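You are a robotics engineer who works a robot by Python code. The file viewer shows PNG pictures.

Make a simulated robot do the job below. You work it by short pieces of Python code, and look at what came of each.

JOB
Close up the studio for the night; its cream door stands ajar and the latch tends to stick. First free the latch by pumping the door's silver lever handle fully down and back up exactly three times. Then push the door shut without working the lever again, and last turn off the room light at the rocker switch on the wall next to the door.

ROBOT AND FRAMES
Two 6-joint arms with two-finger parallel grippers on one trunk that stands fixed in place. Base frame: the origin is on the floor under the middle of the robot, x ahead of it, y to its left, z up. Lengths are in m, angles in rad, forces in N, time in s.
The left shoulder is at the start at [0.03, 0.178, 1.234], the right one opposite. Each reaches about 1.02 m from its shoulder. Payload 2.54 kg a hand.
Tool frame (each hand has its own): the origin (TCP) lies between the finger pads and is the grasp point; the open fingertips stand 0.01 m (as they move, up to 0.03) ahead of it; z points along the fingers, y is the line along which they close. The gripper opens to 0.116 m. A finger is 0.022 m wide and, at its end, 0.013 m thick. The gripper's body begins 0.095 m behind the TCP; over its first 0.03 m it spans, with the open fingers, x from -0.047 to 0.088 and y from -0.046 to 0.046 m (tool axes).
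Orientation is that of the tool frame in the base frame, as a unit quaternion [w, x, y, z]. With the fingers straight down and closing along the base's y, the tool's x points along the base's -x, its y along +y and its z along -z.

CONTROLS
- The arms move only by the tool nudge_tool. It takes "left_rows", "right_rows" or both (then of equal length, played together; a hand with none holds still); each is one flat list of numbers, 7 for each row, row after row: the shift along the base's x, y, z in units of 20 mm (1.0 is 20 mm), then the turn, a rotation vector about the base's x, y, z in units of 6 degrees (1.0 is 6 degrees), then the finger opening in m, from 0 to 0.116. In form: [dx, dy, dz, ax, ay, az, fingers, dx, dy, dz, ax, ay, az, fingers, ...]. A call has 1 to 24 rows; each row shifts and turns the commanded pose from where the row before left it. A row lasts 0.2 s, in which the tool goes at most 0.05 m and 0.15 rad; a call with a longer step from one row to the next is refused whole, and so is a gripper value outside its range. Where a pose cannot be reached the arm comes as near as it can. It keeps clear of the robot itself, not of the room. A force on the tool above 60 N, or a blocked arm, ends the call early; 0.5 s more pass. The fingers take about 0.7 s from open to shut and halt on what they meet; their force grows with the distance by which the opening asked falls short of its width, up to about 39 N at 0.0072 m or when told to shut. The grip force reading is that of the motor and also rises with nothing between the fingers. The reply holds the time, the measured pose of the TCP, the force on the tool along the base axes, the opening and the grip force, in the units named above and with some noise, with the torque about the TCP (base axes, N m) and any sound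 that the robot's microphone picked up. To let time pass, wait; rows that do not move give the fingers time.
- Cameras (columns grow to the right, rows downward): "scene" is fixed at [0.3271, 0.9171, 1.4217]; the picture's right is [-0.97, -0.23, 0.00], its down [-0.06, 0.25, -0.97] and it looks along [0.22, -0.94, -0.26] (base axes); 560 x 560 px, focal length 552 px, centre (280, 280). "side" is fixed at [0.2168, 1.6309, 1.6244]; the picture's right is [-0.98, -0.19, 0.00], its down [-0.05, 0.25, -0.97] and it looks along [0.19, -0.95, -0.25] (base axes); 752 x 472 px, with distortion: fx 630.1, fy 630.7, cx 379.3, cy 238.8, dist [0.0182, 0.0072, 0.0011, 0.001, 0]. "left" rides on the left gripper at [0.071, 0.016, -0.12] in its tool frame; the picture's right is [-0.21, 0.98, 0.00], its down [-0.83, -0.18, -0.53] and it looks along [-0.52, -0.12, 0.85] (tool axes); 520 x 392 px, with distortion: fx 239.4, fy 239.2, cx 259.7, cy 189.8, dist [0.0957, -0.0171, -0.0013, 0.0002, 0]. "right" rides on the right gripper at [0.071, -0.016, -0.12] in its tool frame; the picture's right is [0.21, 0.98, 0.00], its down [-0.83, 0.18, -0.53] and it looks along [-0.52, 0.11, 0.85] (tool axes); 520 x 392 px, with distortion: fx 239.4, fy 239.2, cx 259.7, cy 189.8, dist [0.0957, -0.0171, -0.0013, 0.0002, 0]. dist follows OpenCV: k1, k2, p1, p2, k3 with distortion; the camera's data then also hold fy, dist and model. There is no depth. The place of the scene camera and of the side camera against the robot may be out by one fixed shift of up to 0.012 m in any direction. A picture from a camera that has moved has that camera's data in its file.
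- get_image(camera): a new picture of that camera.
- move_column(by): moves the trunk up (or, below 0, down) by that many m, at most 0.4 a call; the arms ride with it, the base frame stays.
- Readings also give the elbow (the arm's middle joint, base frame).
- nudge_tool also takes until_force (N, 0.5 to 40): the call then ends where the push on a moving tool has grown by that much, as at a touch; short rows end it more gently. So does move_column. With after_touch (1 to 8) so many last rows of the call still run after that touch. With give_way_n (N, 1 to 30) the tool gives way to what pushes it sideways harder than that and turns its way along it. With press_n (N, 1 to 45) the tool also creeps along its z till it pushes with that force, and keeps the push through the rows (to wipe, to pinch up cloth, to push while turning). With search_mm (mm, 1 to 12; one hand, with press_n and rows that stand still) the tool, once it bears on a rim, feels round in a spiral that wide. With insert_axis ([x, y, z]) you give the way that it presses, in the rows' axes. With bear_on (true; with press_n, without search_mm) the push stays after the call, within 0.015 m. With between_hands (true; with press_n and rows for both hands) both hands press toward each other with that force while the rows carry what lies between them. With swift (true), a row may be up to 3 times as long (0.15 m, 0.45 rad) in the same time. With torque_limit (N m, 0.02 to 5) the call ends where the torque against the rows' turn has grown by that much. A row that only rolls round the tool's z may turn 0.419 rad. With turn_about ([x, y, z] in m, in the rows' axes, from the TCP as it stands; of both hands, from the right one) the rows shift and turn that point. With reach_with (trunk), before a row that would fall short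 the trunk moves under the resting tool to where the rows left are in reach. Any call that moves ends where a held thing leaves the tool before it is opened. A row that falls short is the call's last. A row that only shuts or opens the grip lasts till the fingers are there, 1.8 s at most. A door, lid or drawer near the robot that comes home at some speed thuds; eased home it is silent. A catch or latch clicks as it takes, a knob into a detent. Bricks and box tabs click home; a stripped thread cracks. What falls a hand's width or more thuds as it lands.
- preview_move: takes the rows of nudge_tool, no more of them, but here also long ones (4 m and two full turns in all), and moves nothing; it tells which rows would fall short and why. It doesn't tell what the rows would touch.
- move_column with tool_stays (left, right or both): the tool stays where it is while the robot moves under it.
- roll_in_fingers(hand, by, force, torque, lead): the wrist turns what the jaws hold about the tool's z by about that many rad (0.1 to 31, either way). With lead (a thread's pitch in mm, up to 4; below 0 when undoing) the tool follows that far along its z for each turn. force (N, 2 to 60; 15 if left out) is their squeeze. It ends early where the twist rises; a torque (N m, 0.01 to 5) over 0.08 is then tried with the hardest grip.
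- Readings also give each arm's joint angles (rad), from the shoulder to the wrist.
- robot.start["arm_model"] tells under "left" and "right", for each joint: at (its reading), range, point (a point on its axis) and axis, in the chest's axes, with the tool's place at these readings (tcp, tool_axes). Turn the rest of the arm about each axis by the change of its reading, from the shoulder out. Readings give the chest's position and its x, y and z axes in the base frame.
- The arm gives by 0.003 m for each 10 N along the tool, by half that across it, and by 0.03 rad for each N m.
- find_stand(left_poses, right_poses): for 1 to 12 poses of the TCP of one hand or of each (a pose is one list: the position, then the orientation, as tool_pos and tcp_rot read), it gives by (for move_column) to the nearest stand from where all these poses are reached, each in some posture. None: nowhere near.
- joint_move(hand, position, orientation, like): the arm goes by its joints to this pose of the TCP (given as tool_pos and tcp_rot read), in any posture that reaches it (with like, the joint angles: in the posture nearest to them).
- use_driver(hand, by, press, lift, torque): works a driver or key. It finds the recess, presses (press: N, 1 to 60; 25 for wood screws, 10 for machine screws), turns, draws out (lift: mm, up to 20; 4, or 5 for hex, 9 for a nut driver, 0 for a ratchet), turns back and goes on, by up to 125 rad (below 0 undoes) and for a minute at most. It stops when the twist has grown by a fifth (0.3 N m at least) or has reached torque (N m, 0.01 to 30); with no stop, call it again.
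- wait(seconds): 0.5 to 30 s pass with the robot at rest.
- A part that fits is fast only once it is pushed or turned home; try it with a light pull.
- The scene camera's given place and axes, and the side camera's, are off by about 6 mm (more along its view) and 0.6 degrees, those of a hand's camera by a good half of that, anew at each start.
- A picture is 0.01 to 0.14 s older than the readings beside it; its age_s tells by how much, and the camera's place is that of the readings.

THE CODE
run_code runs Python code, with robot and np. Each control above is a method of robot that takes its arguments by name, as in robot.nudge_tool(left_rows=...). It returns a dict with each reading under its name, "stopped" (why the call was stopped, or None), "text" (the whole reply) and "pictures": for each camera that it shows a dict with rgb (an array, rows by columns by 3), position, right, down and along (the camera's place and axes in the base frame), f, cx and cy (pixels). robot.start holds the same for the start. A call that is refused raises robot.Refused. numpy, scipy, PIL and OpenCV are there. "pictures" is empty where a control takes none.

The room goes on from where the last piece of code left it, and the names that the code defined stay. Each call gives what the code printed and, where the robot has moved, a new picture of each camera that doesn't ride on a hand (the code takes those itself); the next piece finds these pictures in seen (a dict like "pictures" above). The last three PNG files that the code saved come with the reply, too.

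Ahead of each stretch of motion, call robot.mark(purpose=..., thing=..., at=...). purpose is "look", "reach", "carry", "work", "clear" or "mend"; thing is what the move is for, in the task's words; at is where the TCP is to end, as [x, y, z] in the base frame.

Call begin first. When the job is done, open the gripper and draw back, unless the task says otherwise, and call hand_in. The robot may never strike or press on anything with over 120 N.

Request:
begin()

```text
The code runs in /workdir/runs/start0.
clock: 0.0
left_tool_pos: [0.5155, 0.2078, 1.3687]
left_tcp_rot: [0.0, 0.0, 1.0, 0.0]
left_ft_force: [0.4, -0.7, 0.2]
left_ft_torque: [0.0, 0.0, -0.02]
left_finger_gap: 0.1163
left_gripper_force: 0.0
left_joint angles: [0.061, 0.164, 0.0, 1.47, 0.0, 1.569, -0.061]
left_elbow: [0.0894, 0.1805, 1.5811]
right_tool_pos: [0.4431, -0.1993, 1.3681]
right_tcp_rot: [-0.001, 0.0, 1.0, 0.0]
right_ft_force: [-0.3, -1.3, 0.6]
right_ft_torque: [-0.01, -0.01, 0.02]
right_finger_gap: 0.1159
right_gripper_force: 0.1
right_joint angles: [0.054, -0.04, 0.0, 1.484, 0.0, 1.569, -0.054]
right_elbow: [0.0162, -0.1749, 1.5895]
trunk travel left (down, up): [-0.282, 0.258]
chest position: [0.0025, 0.0003, 1.2337]
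chest axes: [[1.0, 0.0, -0.0023], [0.0, 1.0, 0.0], [0.0023, 0.0, 1.0]]
at 0 s; pictures: scene, side
```

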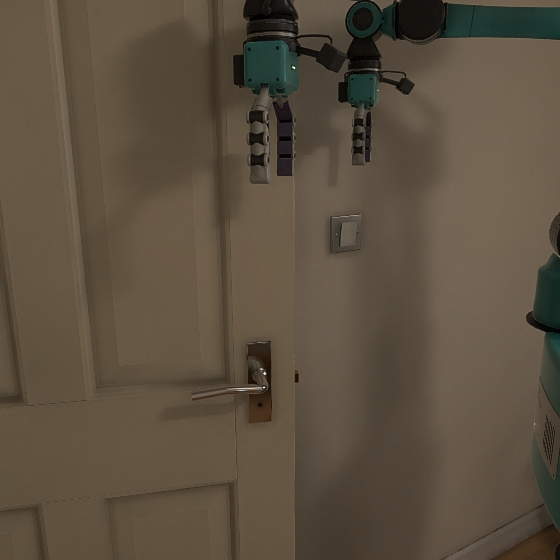

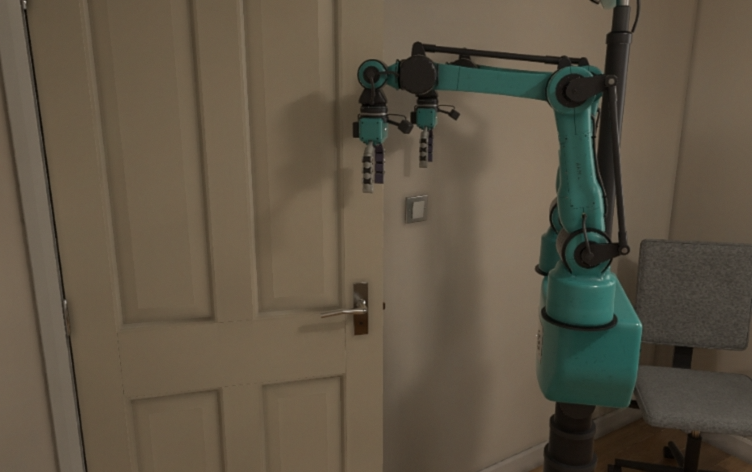

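```python
from PIL import Image
import json
S=robot.start
print(S.keys())
print(S['arm_model'])
pics={}
for c in ['scene','side','left','right']:
    r=robot.get_image(camera=c)
    p=r['pictures'][c]; pics[c]=p
    print(c,{k:v for k,v in p.items() if k!='rgb'})
def save(a,name,scale=1,box=None):
    im=Image.fromarray(np.asarray(a).astype(np.uint8))
    if box: im=im.crop(box)
    im=im.resize((int(im.width*scale),int(im.height*scale)),Image.BICUBIC); im.save(name)
save(pics['left']['rgb'],'l.png',2);save(pics['right']['rgb'],'r.png',2);save(pics['scene']['rgb'],'s.png',2)
```

```text
dict_keys(['stopped', 'text', 'clock', 'left_tool_pos', 'left_tcp_rot', 'left_ft_force', 'left_ft_torque', 'left_finger_gap', 'left_gripper_force', 'left_joint angles', 'left_elbow', 'right_tool_pos', 'right_tcp_rot', 'right_ft_force', 'right_ft_torque', 'right_finger_gap', 'right_gripper_force', 'right_joint angles', 'right_elbow', 'trunk travel left (down, up)', 'chest position', 'chest axes', 'pictures', 'arm_model'])
{'left': {'at': [0.06074, 0.16476, 0.0, 1.47027, 0.00035, 1.56888, -0.06091], 'range': [[-2.25147, 2.25147], [-0.90757, 1.46608], [0.0, 0.0], [0.48869, 2.9147], [-2.86234, 2.86234], [-2.00713, 2.00713], [-3.00197, 3.00197]], 'point': [[0.0276, 0.1781, -0.1624], [0.0272, 0.1781, 0.0014], [0.0443, 0.1791, 0.1061], [0.0843, 0.1816, 0.3503], [0.4084, 0.2013, 0.3838], [0.5082, 0.2074, 0.3841], [0.5084, 0.2074, 0.3191]], 'axis': [[-0.0023, 0.0, 1.0], [0.0, 0.0, 0.0], [0.0, 0.0, 0.0], [0.0, 0.0, 0.0], [-0.9982, -0.0607, -0.0023], [-0.0607, 0.9982, -0.0005], [-0.0041, 0.0002, 1.0]], 'slides': [False, False, False, False, False, False, False], 'tcp': [0.5092, 0.2073, 0.1391], 'tool_axes': [[-1.0, 0.0002, -0.0041], [0.0003, 1.0, -0.0002], [0.0041, -0.0002, -1.0]]}, 'right': {'at':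 [0.05411, -0.04032, 0.0, 1.48318, 0.0, 1.5694, -0.05393], 'range': [[-2.25147, 2.25147], [-0.90757, 1.46608], [0.0, 0.0], [0.48869, 2.9147], [-2.86234, 2.86234], [-2.00713, 2.00713], [-3.00197, 3.00197]], 'point': [[0.0276, -0.1782, -0.1624], [0.0272, -0.1782, 0.0014], [0.0227, -0.1779, 0.1074], [0.0122, -0.1774, 0.3547], [0.3368, -0.195, 0.384], [0.4367, -0.2004, 0.3842], [0.4369, -0.2004, 0.3192]], 'axis': [[0.0023, 0.0, -1.0], [0.0, 0.0, 0.0], [0.0, 0.0, 0.0], [0.0, 0.0, 0.0], [0.9985, -0.054, 0.0023], [0.054, 0.9985, 0.0002], [0.0036, 0.0, -1.0]], 'slides': [False, False, False, False, False, False, False], 'tcp': [0.4375, -0.2004, 0.1392], 'tool_axes': [[-1.0, 0.0, -0.0036], [0.0, 1.0, 0.0], [0.0036, 0.0, -1.0]]}}
scene {'position': array([0.3271, 0.9171, 1.4217]), 'right': array([-0.9725, -0.2329,  0.    ]), 'down': array([-0.0605,  0.2528, -0.9656]), 'along': array([ 0.2249, -0.9391, -0.2599]), 'f': 552.5, 'cx': 280.0, 'cy': 280.0, 'age_s': 0.105}
side {'position': array([0.2168, 1.6309, 1.6244]), 'right': array([-0.9814, -0.1921,  0.    ]), 'down': array([-0.0487,  0.2488, -0.9673]), 'along': array([ 0.1858, -0.9493, -0.2535]), 'f': 630.1, 'cx': 379.3, 'cy': 238.8, 'fy': 630.7, 'dist': array([0.0182, 0.0072, 0.0011, 0.001 , 0.    ]), 'model': 'radial', 'age_s': 0.094}
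left {'position': array([0.4449, 0.2245, 1.4888]), 'right': array([ 0.2152,  0.9765, -0.001 ]), 'down': array([ 0.826 , -0.1815,  0.5335]), 'along': array([ 0.5209, -0.1157, -0.8457]), 'f': 239.4, 'cx': 259.7, 'cy': 189.8, 'fy': 239.2, 'dist': array([ 0.0957, -0.0171, -0.0013,  0.0002,  0.    ]), 'model': 'radial', 'age_s': 0.013}
right {'position': array([ 0.3723, -0.2146,  1.4905]), 'right': array([-2.142e-01,  9.768e-01, -2.000e-04]), 'down': array([0.827 , 0.1814, 0.5322]), 'along': array([ 0.52  ,  0.1138, -0.8466]), 'f': 239.4, 'cx': 259.7, 'cy': 189.8, 'fy': 239.2, 'dist': array([ 0.0957, -0.0171, -0.0013,  0.0002,  0.    ]), 'model': 'radial', 'age_s': 0.042}
at 0 s; pictures: l.png, r.png, s.png
```

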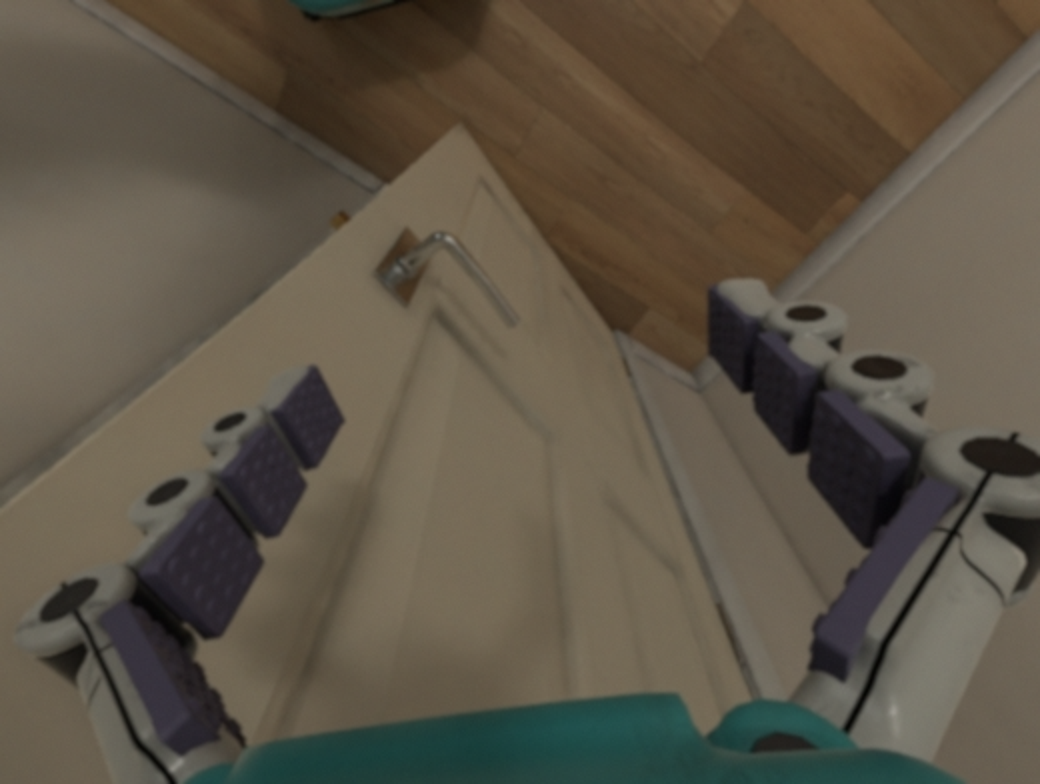

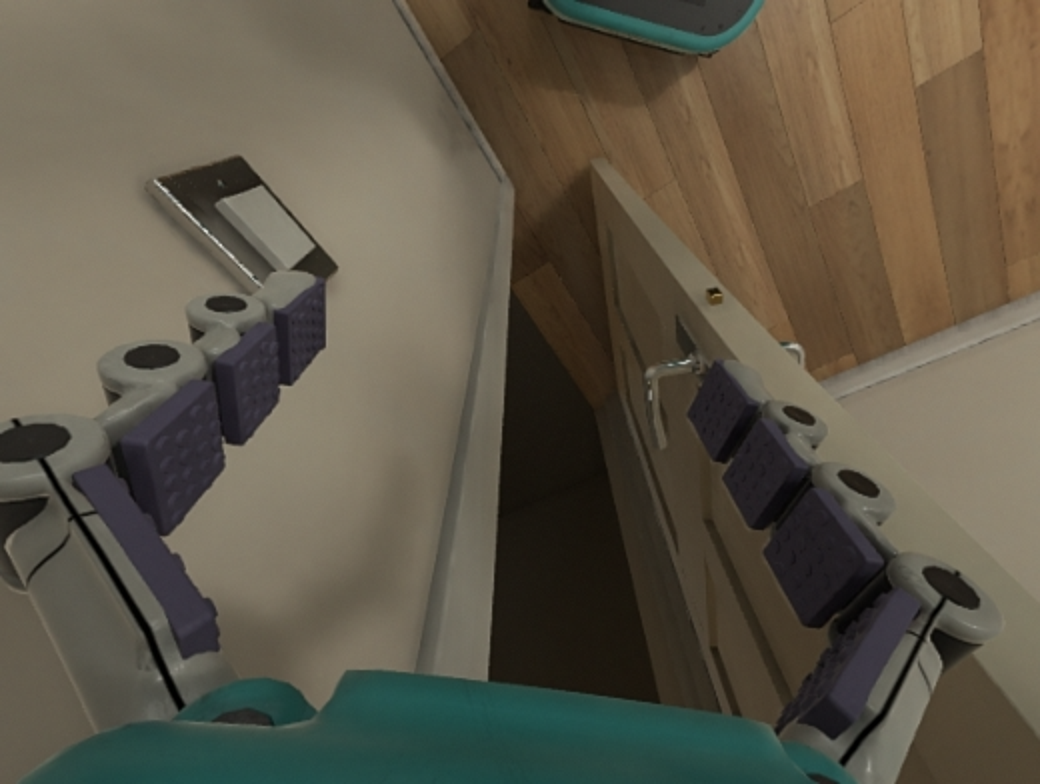

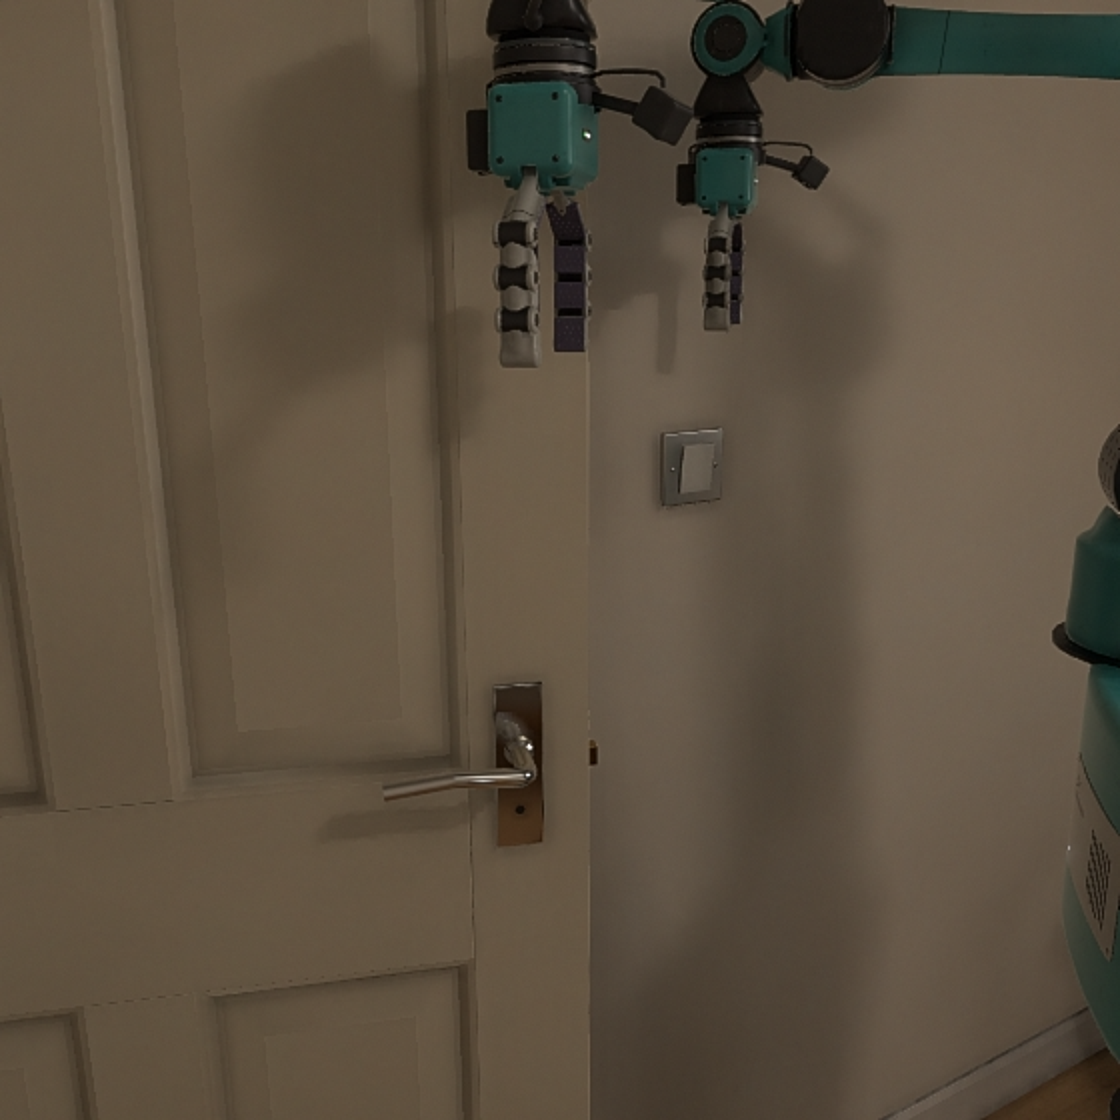

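```python
import cv2
from scipy.spatial.transform import Rotation as Rot
def grab(c,n=4):
    ps=[robot.get_image(camera=c)['pictures'][c] for _ in range(n)]
    p=dict(ps[-1]); p['rgb']=np.mean([q['rgb'].astype(float) for q in ps],0); return p
def KD(p):
    K=np.array([[p['f'],0,p['cx']],[0,p.get('fy',p['f']),p['cy']],[0,0,1.]])
    return K,np.array(p.get('dist',np.zeros(5)),float)
def ray(p,uv):
    K,D=KD(p)
    x,y=cv2.undistortPointsIter(np.array([[uv]],float),K,D,None,None,(3,100,1e-9))[0,0]
    d=x*np.array(p['right'])+y*np.array(p['down'])+np.array(p['along'])
    return np.array(p['position']),d/np.linalg.norm(d)
def proj(p,X):
    K,D=KD(p); X=np.atleast_2d(np.array(X,float))
    R=np.array([p['right'],p['down'],p['along']]); Y=(X-p['position'])@R.T
    uv,_=cv2.projectPoints(Y,np.zeros(3),np.zeros(3),K,D); return uv.reshape(-1,2)
def tri(*obs):
    A=np.zeros((3,3));b=np.zeros(3)
    for p,uv in obs:
        o,d=ray(p,uv); M=np.eye(3)-np.outer(d,d);A+=M;b+=M@o
    X=np.linalg.solve(A,b)
    return X,[np.round(proj(p,X)[0]-uv,1) for p,uv in obs]
def hit(p,uv,n,c):
    o,d=ray(p,uv); n=np.array(n,float); return o+d*(c-n@o)/(n@d)
from PIL import ImageDraw
def zoom(p,box,scale,name,gain=1.6,pts=None,grid=10):
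    a=np.clip(p['rgb']*gain,0,255).astype(np.uint8)
    im=Image.fromarray(a).crop(box); im=im.resize((im.width*scale,im.height*scale),Image.BICUBIC)
    d=ImageDraw.Draw(im)
    if grid:
      for x in range((box[0]//grid+1)*grid,box[2],grid):
        X=(x-box[0]+.5)*scale; d.line([X,0,X,8],fill='yellow'); d.text((X+2,8),str(x),fill='yellow')
      for y in range((box[1]//grid+1)*grid,box[3],grid):
        Y=(y-box[1]+.5)*scale; d.line([0,Y,8,Y],fill='yellow'); d.text((10,Y-4),str(y),fill='yellow')
    if pts is not None:
        for u,v in pts:
            X=(u-box[0]+.5)*scale;Y=(v-box[1]+.5)*scale; d.ellipse([X-2,Y-2,X+2,Y+2],outline='red')
    im.save(name)
P0={c:grab(c) for c in ['scene','side','left','right']}
zoom(P0['scene'],(180,325,310,435),8,'a.png')
zoom(P0['side'],(310,270,400,345),10,'b.png')
zoom(P0['left'],(155,90,275,180),8,'c.png')
```

```text
at 0 s; pictures: a.png, b.png, c.png
```

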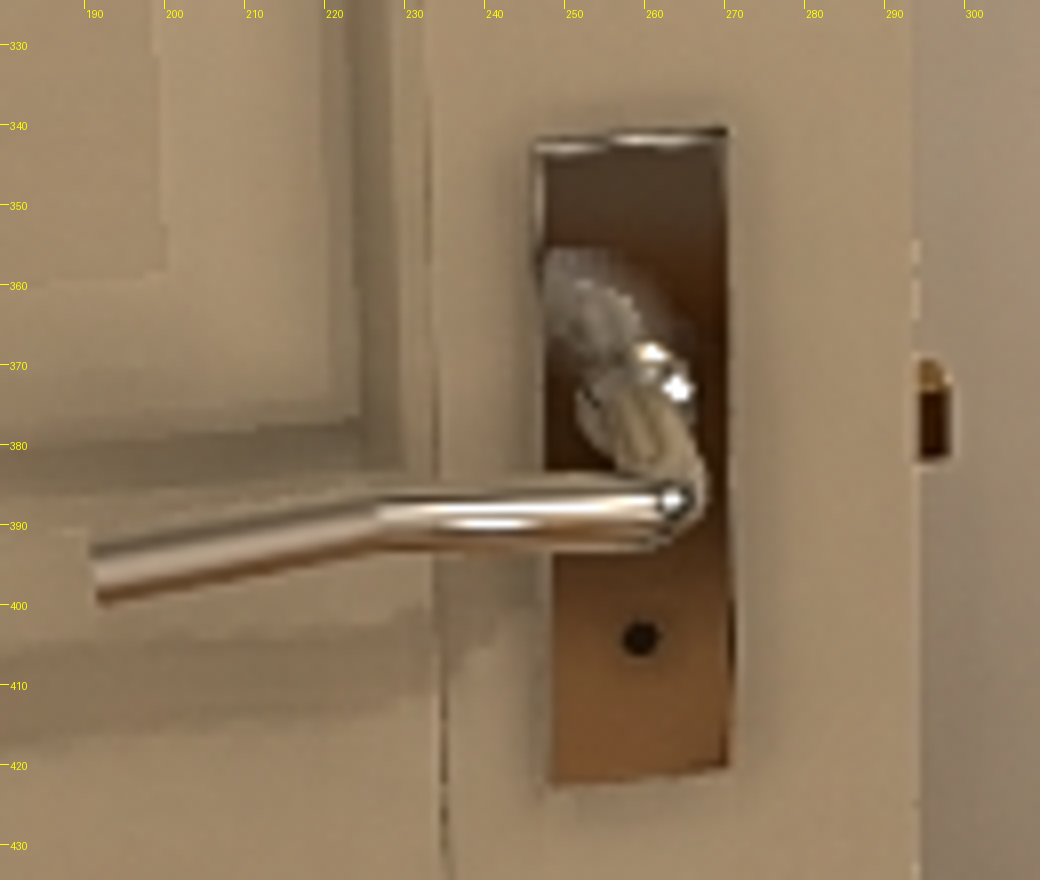

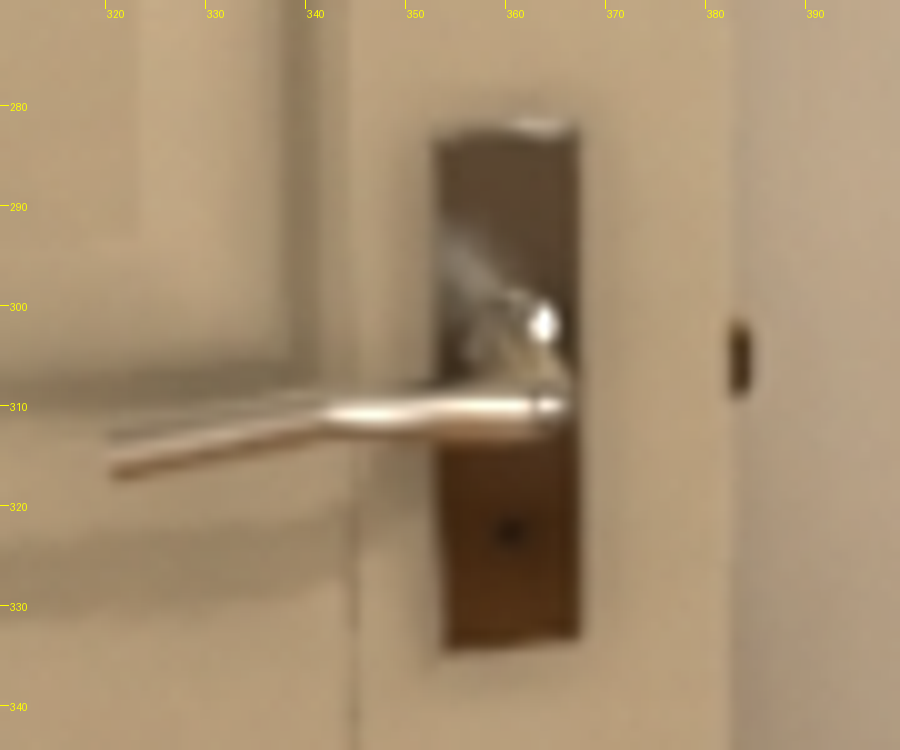

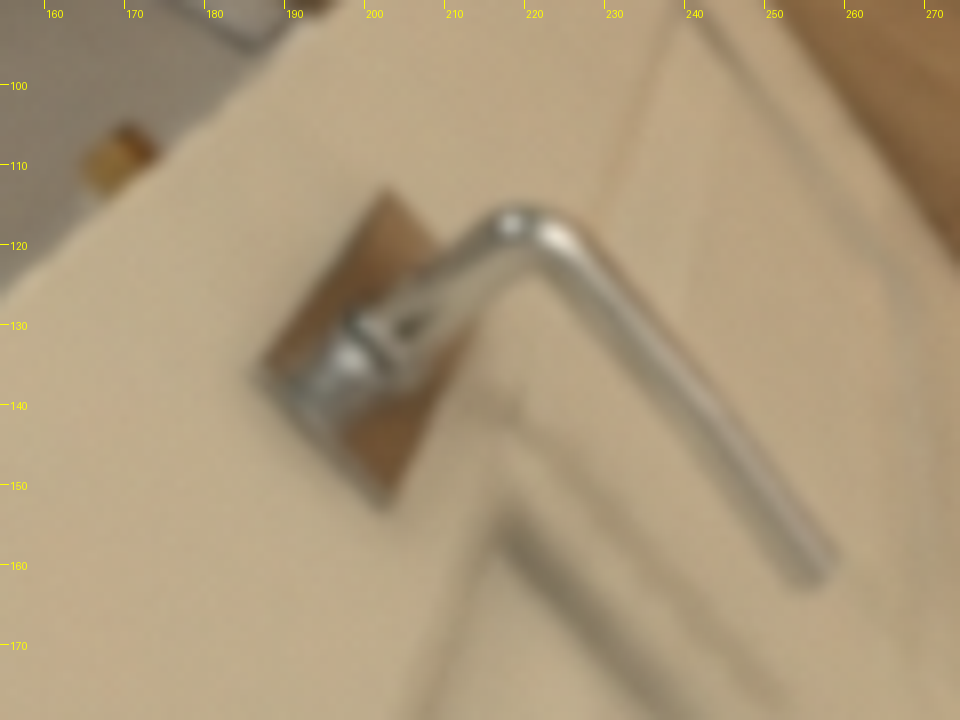

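```python
np.set_printoptions(precision=4,suppress=True,linewidth=150)
sc,sd,L,R=[P0[c] for c in ['scene','side','left','right']]
print('tip',tri((sc,(191.3,396.3)),(sd,(320.3,315)),(L,(257,161))))
print('elbow',tri((sc,(262.5,387.5)),(sd,(363.5,310.5)),(L,(220.5,118.5))))
print('plate TR',tri((sc,(270.3,341)),(sd,(367.3,282)),(L,(186.5,136.5))))
print('plate TL',tri((sc,(246.5,343)),(sd,(353,283)),(L,(202.7,153))))
print('plate BR',tri((sc,(270.8,420.3)),(sd,(367.5,333.3)),(L,(203,112.7))))
print('latch',tri((sc,(296.5,376)),(sd,(383.5,305.5)),(L,(169,109)),(R,(356.5,148))))
print('door bottom corner L',hit(L,(230,61.5),[0,0,1],0.008),hit(L,(305,164),[0,0,1],0.008))
print('door bottom corner R',hit(R,(302.5,78.5),[0,0,1],0.008),hit(R,(295,80),[0,0,1],0.008))
zoom(R,(60,65,180,155),8,'a.png')
zoom(sc,(320,203,372,263),16,'b.png')
zoom(R,(230,60,420,240),6,'c.png')
```

```text
tip (array([0.6562, 0.1703, 1.02  ]), [array([-3.1, -3.8]), array([0.4, 1.6]), array([-0.6, -1.9])])
elbow (array([0.553 , 0.1217, 1.0224]), [array([-3.6, -2.8]), array([0.5, 1.2]), array([-0.9, -2.5])])
plate TR (array([0.5544, 0.068 , 1.083 ]), [array([-4. , -2.8]), array([0.4, 1.2]), array([-1.6, -3.4])])
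plate TL (array([0.59  , 0.0848, 1.0831]), [array([-3.3, -3.1]), array([0.2, 1.3]), array([-1.2, -2.7])])
plate BR (array([0.5537, 0.0684, 0.9349]), [array([-3.7, -3.2]), array([0.6, 1.5]), array([-0.8, -2.3])])
latch (array([0.5193, 0.0274, 1.0049]), [array([-5.1, -3.1]), array([-0.1,  0.8]), array([-0.9, -3. ]), array([ 0.2, -2.2])])
door bottom corner L [0.5292 0.0414 0.008 ] [1.2201 0.3682 0.008 ]
door bottom corner R [0.5176 0.0605 0.008 ] [0.5331 0.022  0.008 ]
at 0 s; pictures: a.png, b.png, c.png
```

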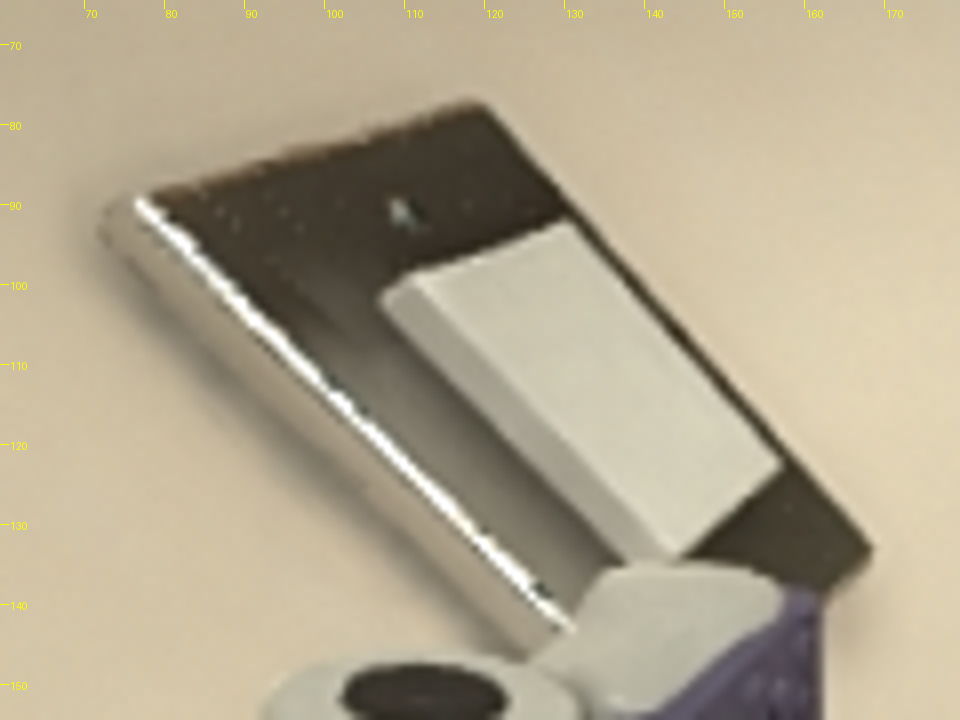

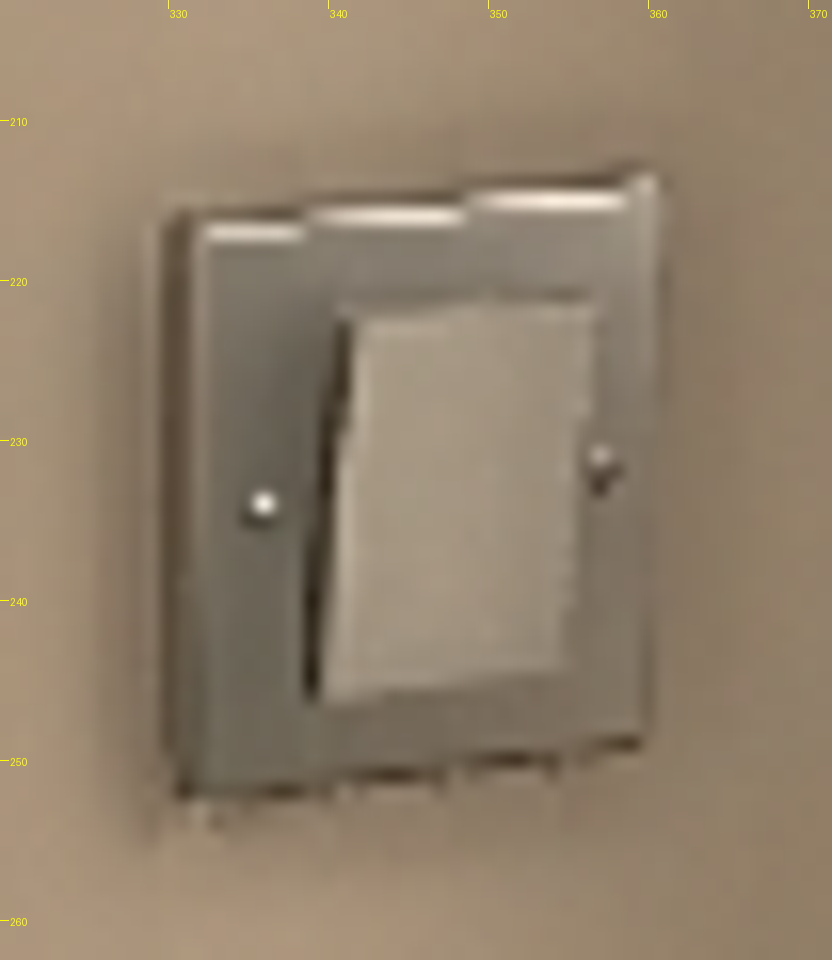

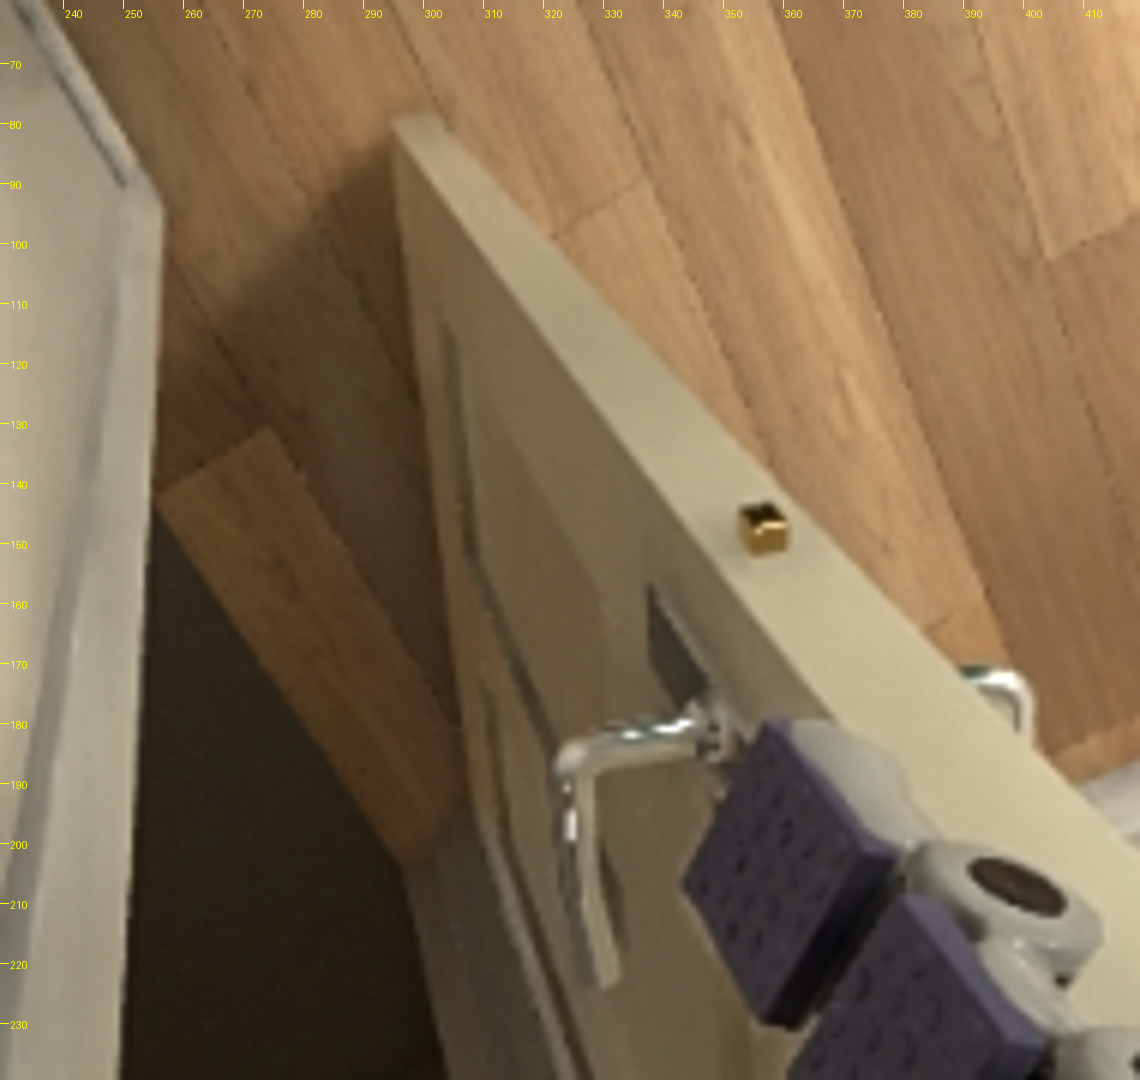

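```python
zoom(sd,(30,270,130,370),9,'a.png')
zoom(L,(280,130,420,360),5,'b.png')
zoom(sc,(230,90,390,200),7,'c.png')
```

```text
at 0 s; pictures: a.png, b.png, c.png
```

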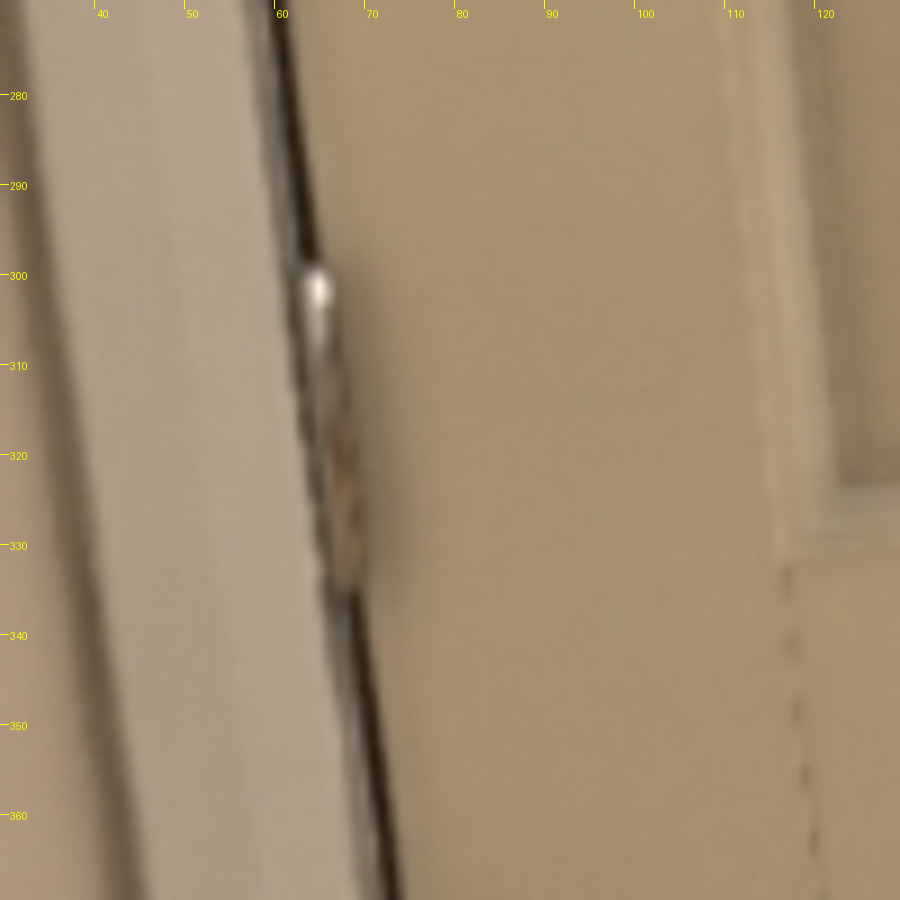

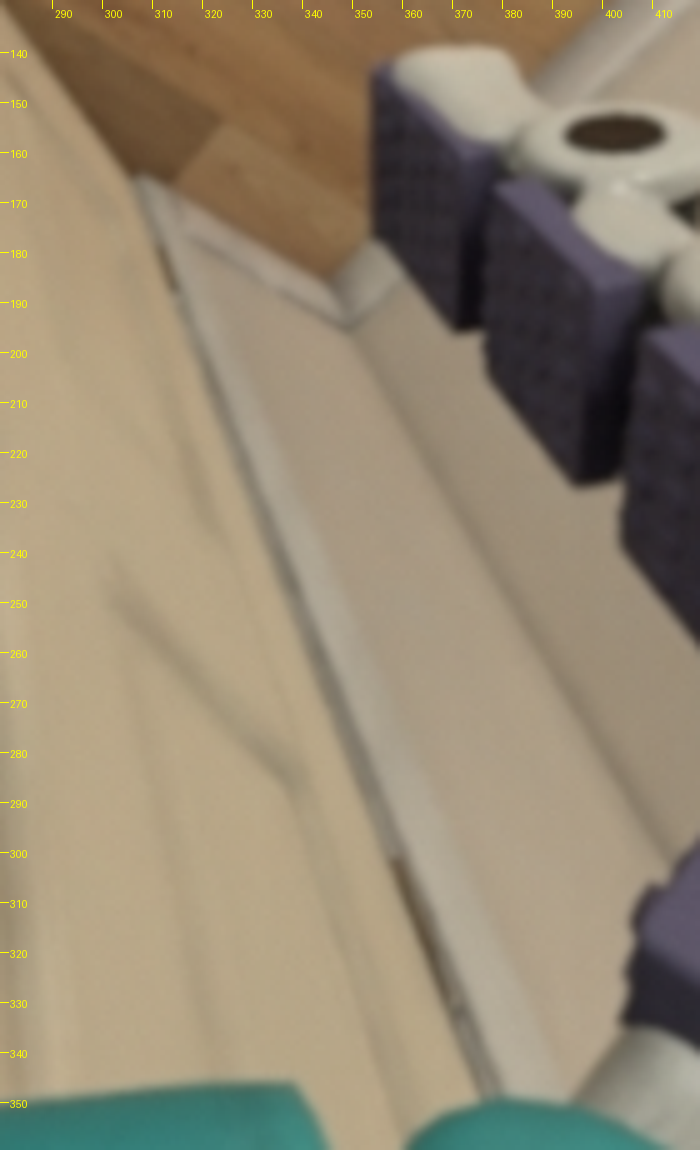

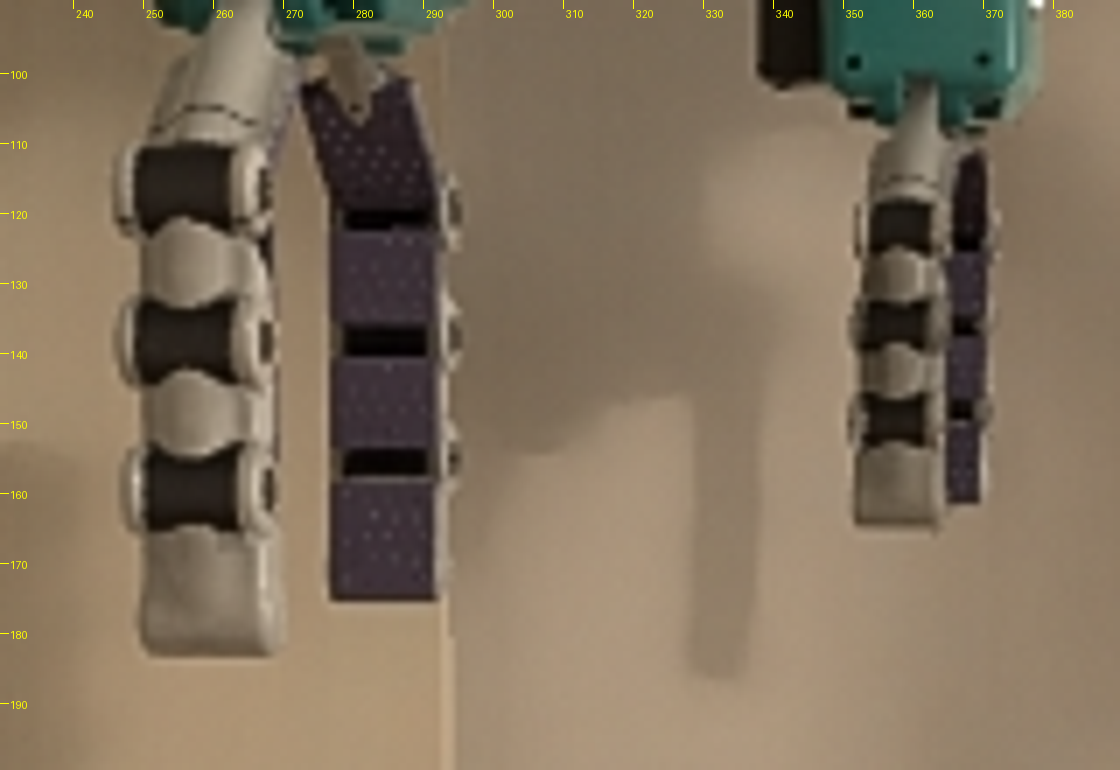

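```python
zoom(sd,(345,100,475,235),8,'a.png')
zoom(sd,(0,0,752,472),2,'b.png',grid=50)
zoom(R,(0,0,520,392),2,'c.png',grid=50)
```

```text
at 0 s; pictures: a.png, b.png, c.png
```

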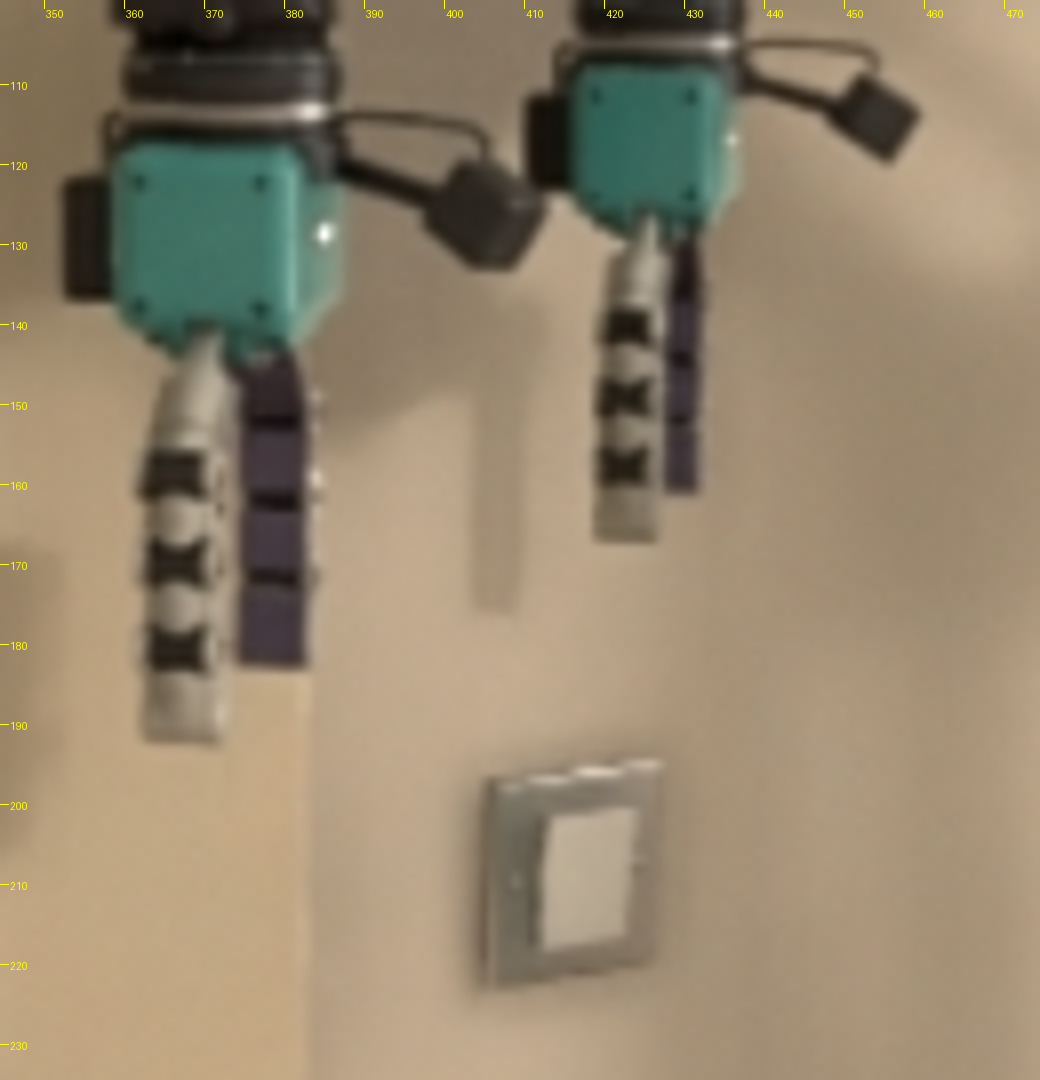

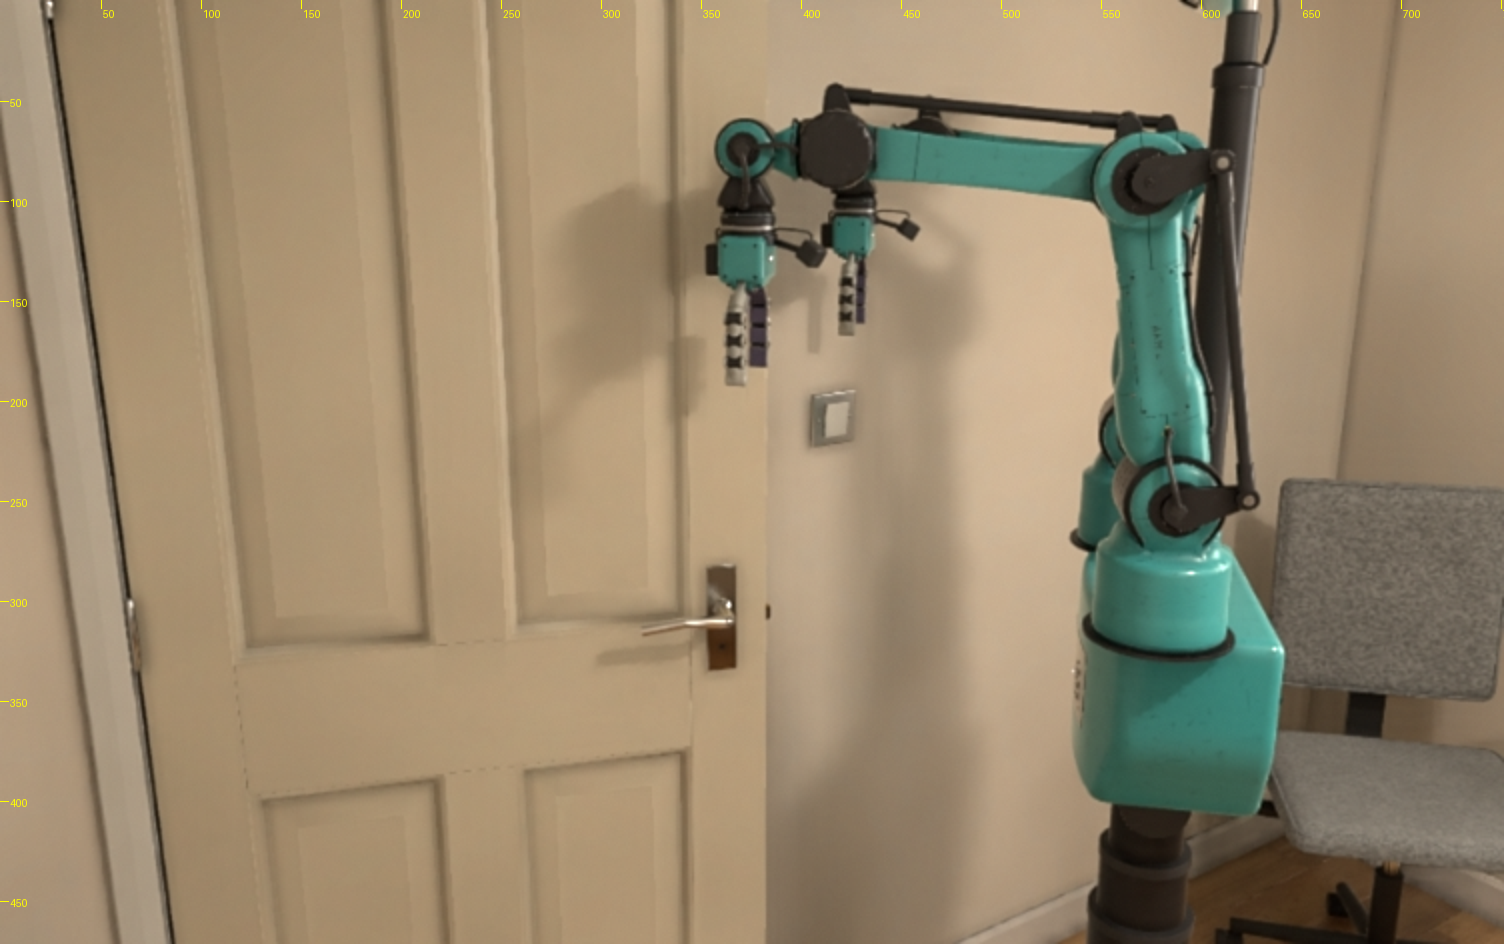

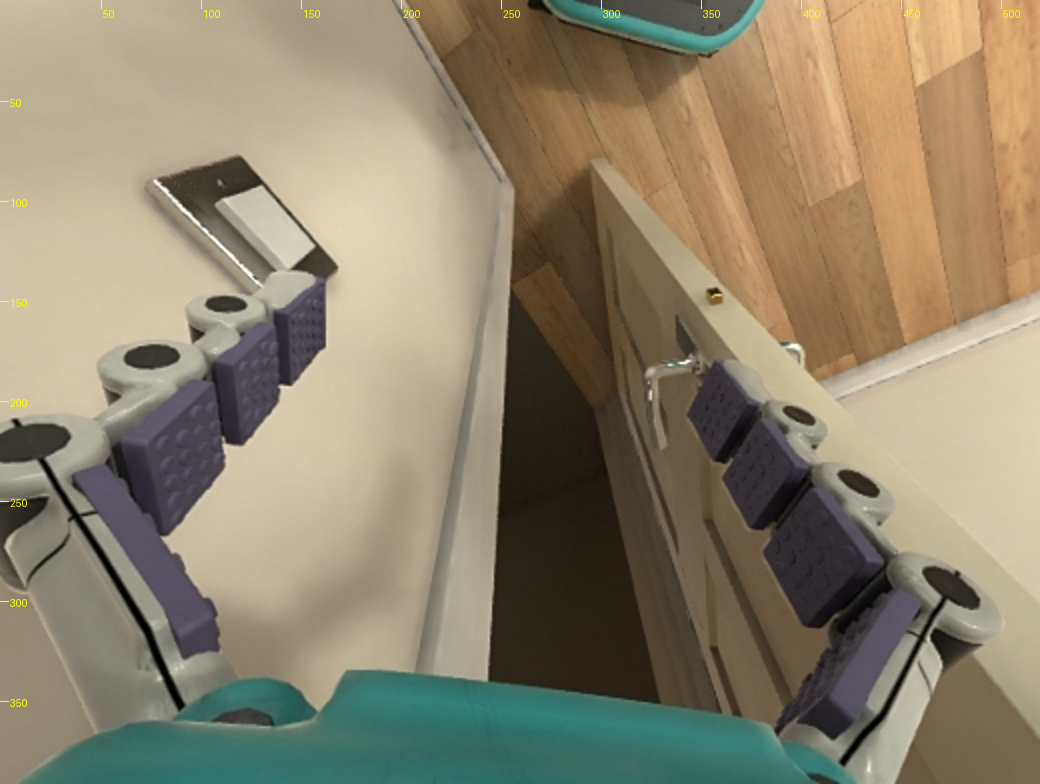

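```python
from scipy.optimize import least_squares
def qR(q): return Rot.from_quat([q[1],q[2],q[3],q[0]])
def Rq(R): q=R.as_quat(); return [q[3],q[0],q[1],q[2]]
def adj(p,x):
    q=dict(p); Rr=Rot.from_rotvec(x[3:6]); q['position']=np.array(p['position'])+x[:3]
    for k in ['right','down','along']: q[k]=Rr.apply(np.array(p[k]))
    return q
obs={
'tip':dict(scene=(191.3,396.3),side=(320.3,315),left=(257,161)),
'elbow':dict(scene=(262.5,387.5),side=(363.5,310.5),left=(220.5,118.5),right=(399,174)),
'pTR':dict(scene=(270.3,341),side=(367.3,282),left=(186.5,136)),
'pTL':dict(scene=(246.5,343),side=(353,283),left=(202.7,153)),
'pBR':dict(scene=(270.8,420.3),side=(367.5,333.3),left=(203,112.7)),
'latch':dict(scene=(296.5,376),side=(383.5,305.5),left=(169,109),right=(356.5,147.5)),
'hT':dict(side=(64.8,299.5),left=(371.5,333)),
'hB':dict(side=(68.3,335.5),left=(359,301)),
'sTN':dict(scene=(360.3,213.7),side=(427,195),right=(76.5,89)),
'sBN':dict(scene=(359.8,249),side=(426.3,219.8),right=(119.5,77)),
'sBF':dict(scene=(332,252.5),side=(406,223),right=(168.5,133.5)),
'rTN':dict(scene=(356.5,221.3),side=(424,200.3),right=(111.5,98.5)),
'rBN':dict(scene=(354.8,244.3),side=(422.5,216.5),right=(130.5,92)),
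'rBF':dict(scene=(339.7,246.2),side=(412,218.3),right=(157,122.5)),
'rTF':dict(scene=(341.8,222.5),side=(413.3,201.5),right=(143.5,134.3)),
'dB':dict(left=(230,61.5),right=(302.5,78.5)),
}
lp=np.array(S['left_tool_pos']);rp=np.array(S['right_tool_pos']);lR=qR(S['left_tcp_rot']);rR=qR(S['right_tcp_rot'])
known=[('l',(0,-.058),dict(scene=(284.2,175.2),side=(378.6,182.8))),
('l',(0,.065),dict(scene=(259.3,183.3),side=(367.2,192.3))),
('r',(.011,-.058),dict(scene=(369.7,161.3),side=(431.8,161.2))),
('r',(0,.065),dict(scene=(357.5,164.4),side=(422.7,167.2))),
('l',(.011,-.058),dict(left=(157.3,182.3))),('l',(-.011,-.058),dict(left=(172,209.5))),
('l',(.011,.058),dict(left=(354,143))),('l',(-.011,.058),dict(left=(354,177))),
('r',(.011,-.058),dict(right=(162.5,140))),('r',(-.011,-.058),dict(right=(162.3,173))),
('r',(.011,.058),dict(right=(358.5,179.5))),('r',(-.011,.058),dict(right=(343,207))),
]
cams=['scene','side','left','right']; names=list(obs)
X0=np.array([tri(*[(P0[c],uv) for c,uv in obs[n].items()])[0] for n in names])
def res(x):
    C={c:adj(P0[c],x[6*i:6*i+6]) for i,c in enumerate(cams)}
    tz=x[24]; X=x[25:].reshape(-1,3); r=[]
    for n,Xn in zip(names,X):
        for c,uv in obs[n].items(): r+=list((proj(C[c],Xn)[0]-uv)/0.6)
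    for h,(a,b),o in known:
        Xn=(lp+lR.apply([a,b,.01+tz])) if h=='l' else (rp+rR.apply([a,b,.01+tz]))
        for c,uv in o.items(): r+=list((proj(C[c],Xn)[0]-uv)/(0.7 if c in('scene','side') else 1.5))
    for i,c in enumerate(cams):
        r+=list(x[6*i:6*i+3]/(0.008 if i<2 else 0.003))+list(x[6*i+3:6*i+6]/(0.008 if i<2 else 0.005))
    r.append(tz/0.002)
    g=dict(zip(names,X))
    r+=list((g['pTR']-g['pBR'])[:2]/0.001)+list((g['hT']-g['hB'])[:2]/0.001)+list((g['sTN']-g['sBN'])[:2]/0.001)+[(g['dB'][2]-0.008)/0.005]
    return np.array(r)
sol=least_squares(res,np.r_[np.zeros(25),X0.ravel()],x_scale=0.01)
print(sol.cost,len(sol.fun)); CX={c:sol.x[6*i:6*i+6] for i,c in enumerate(cams)}; print(CX,sol.x[24])
G=dict(zip(names,sol.x[25:].reshape(-1,3)))
for n in G: print(n,G[n])
C0={c:adj(P0[c],CX[c]) for c in cams}
print('wall floor pts R',[hit(C0['right'],uv,[0,0,1],0) for uv in [(204,0),(252,86),(256.5,94),(255,142),(297,204)]])
print('wall floor L',[hit(C0['left'],uv,[0,0,1],0) for uv in [(48,0),(191,90),(305,165),(309,164),(345,186)]])
```

```text
15.603821564282018 158
{'scene': array([ 0.0051, -0.0047, -0.0022,  0.0008, -0.006 ,  0.007 ]), 'side': array([ 0.0051, -0.0018, -0.0008,  0.0041,  0.0033,  0.001 ]), 'left': array([ 0.0007,  0.0012, -0.0012,  0.0039,  0.0033,  0.0015]), 'right': array([ 0.0011,  0.0003, -0.0023, -0.0072, -0.0025,  0.0011])} -0.001735277622536925
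tip [0.6613 0.1738 1.0164]
elbow [0.5572 0.127  1.0208]
pTR [0.5593 0.0713 1.0794]
pTL [0.5956 0.0874 1.0789]
pBR [0.5591 0.0714 0.9313]
latch [0.5245 0.0272 0.9988]
hT [1.2285 0.3845 1.0961]
hB [1.2289 0.3848 1.0022]
sTN [ 0.4581 -0.3772  1.2333]
sBN [ 0.458  -0.3775  1.1503]
sBF [ 0.5164 -0.3188  1.1514]
rTN [ 0.464  -0.3544  1.2193]
rBN [ 0.4684 -0.3597  1.1647]
rBF [ 0.4993 -0.3295  1.1646]
rTF [ 0.495  -0.3245  1.2204]
dB [0.5234 0.0492 0.008 ]
wall floor pts R [array([ 0.3122, -0.51  ,  0.    ]), array([ 0.619, -0.217,  0.   ]), array([ 0.6544, -0.1833,  0.    ]), array([ 0.9392, -0.1328,  0.    ]), array([1.3539, 0.2802, 0.    ])]
wall floor L [array([ 0.137 , -0.7038,  0.    ]), array([ 0.6147, -0.2094,  0.    ]), array([1.2258, 0.376 , 0.    ]), array([1.2242, 0.4034, 0.    ]), array([1.4555, 0.6347, 0.    ])]
at 0 s; pictures: none, as the robot has not moved
```

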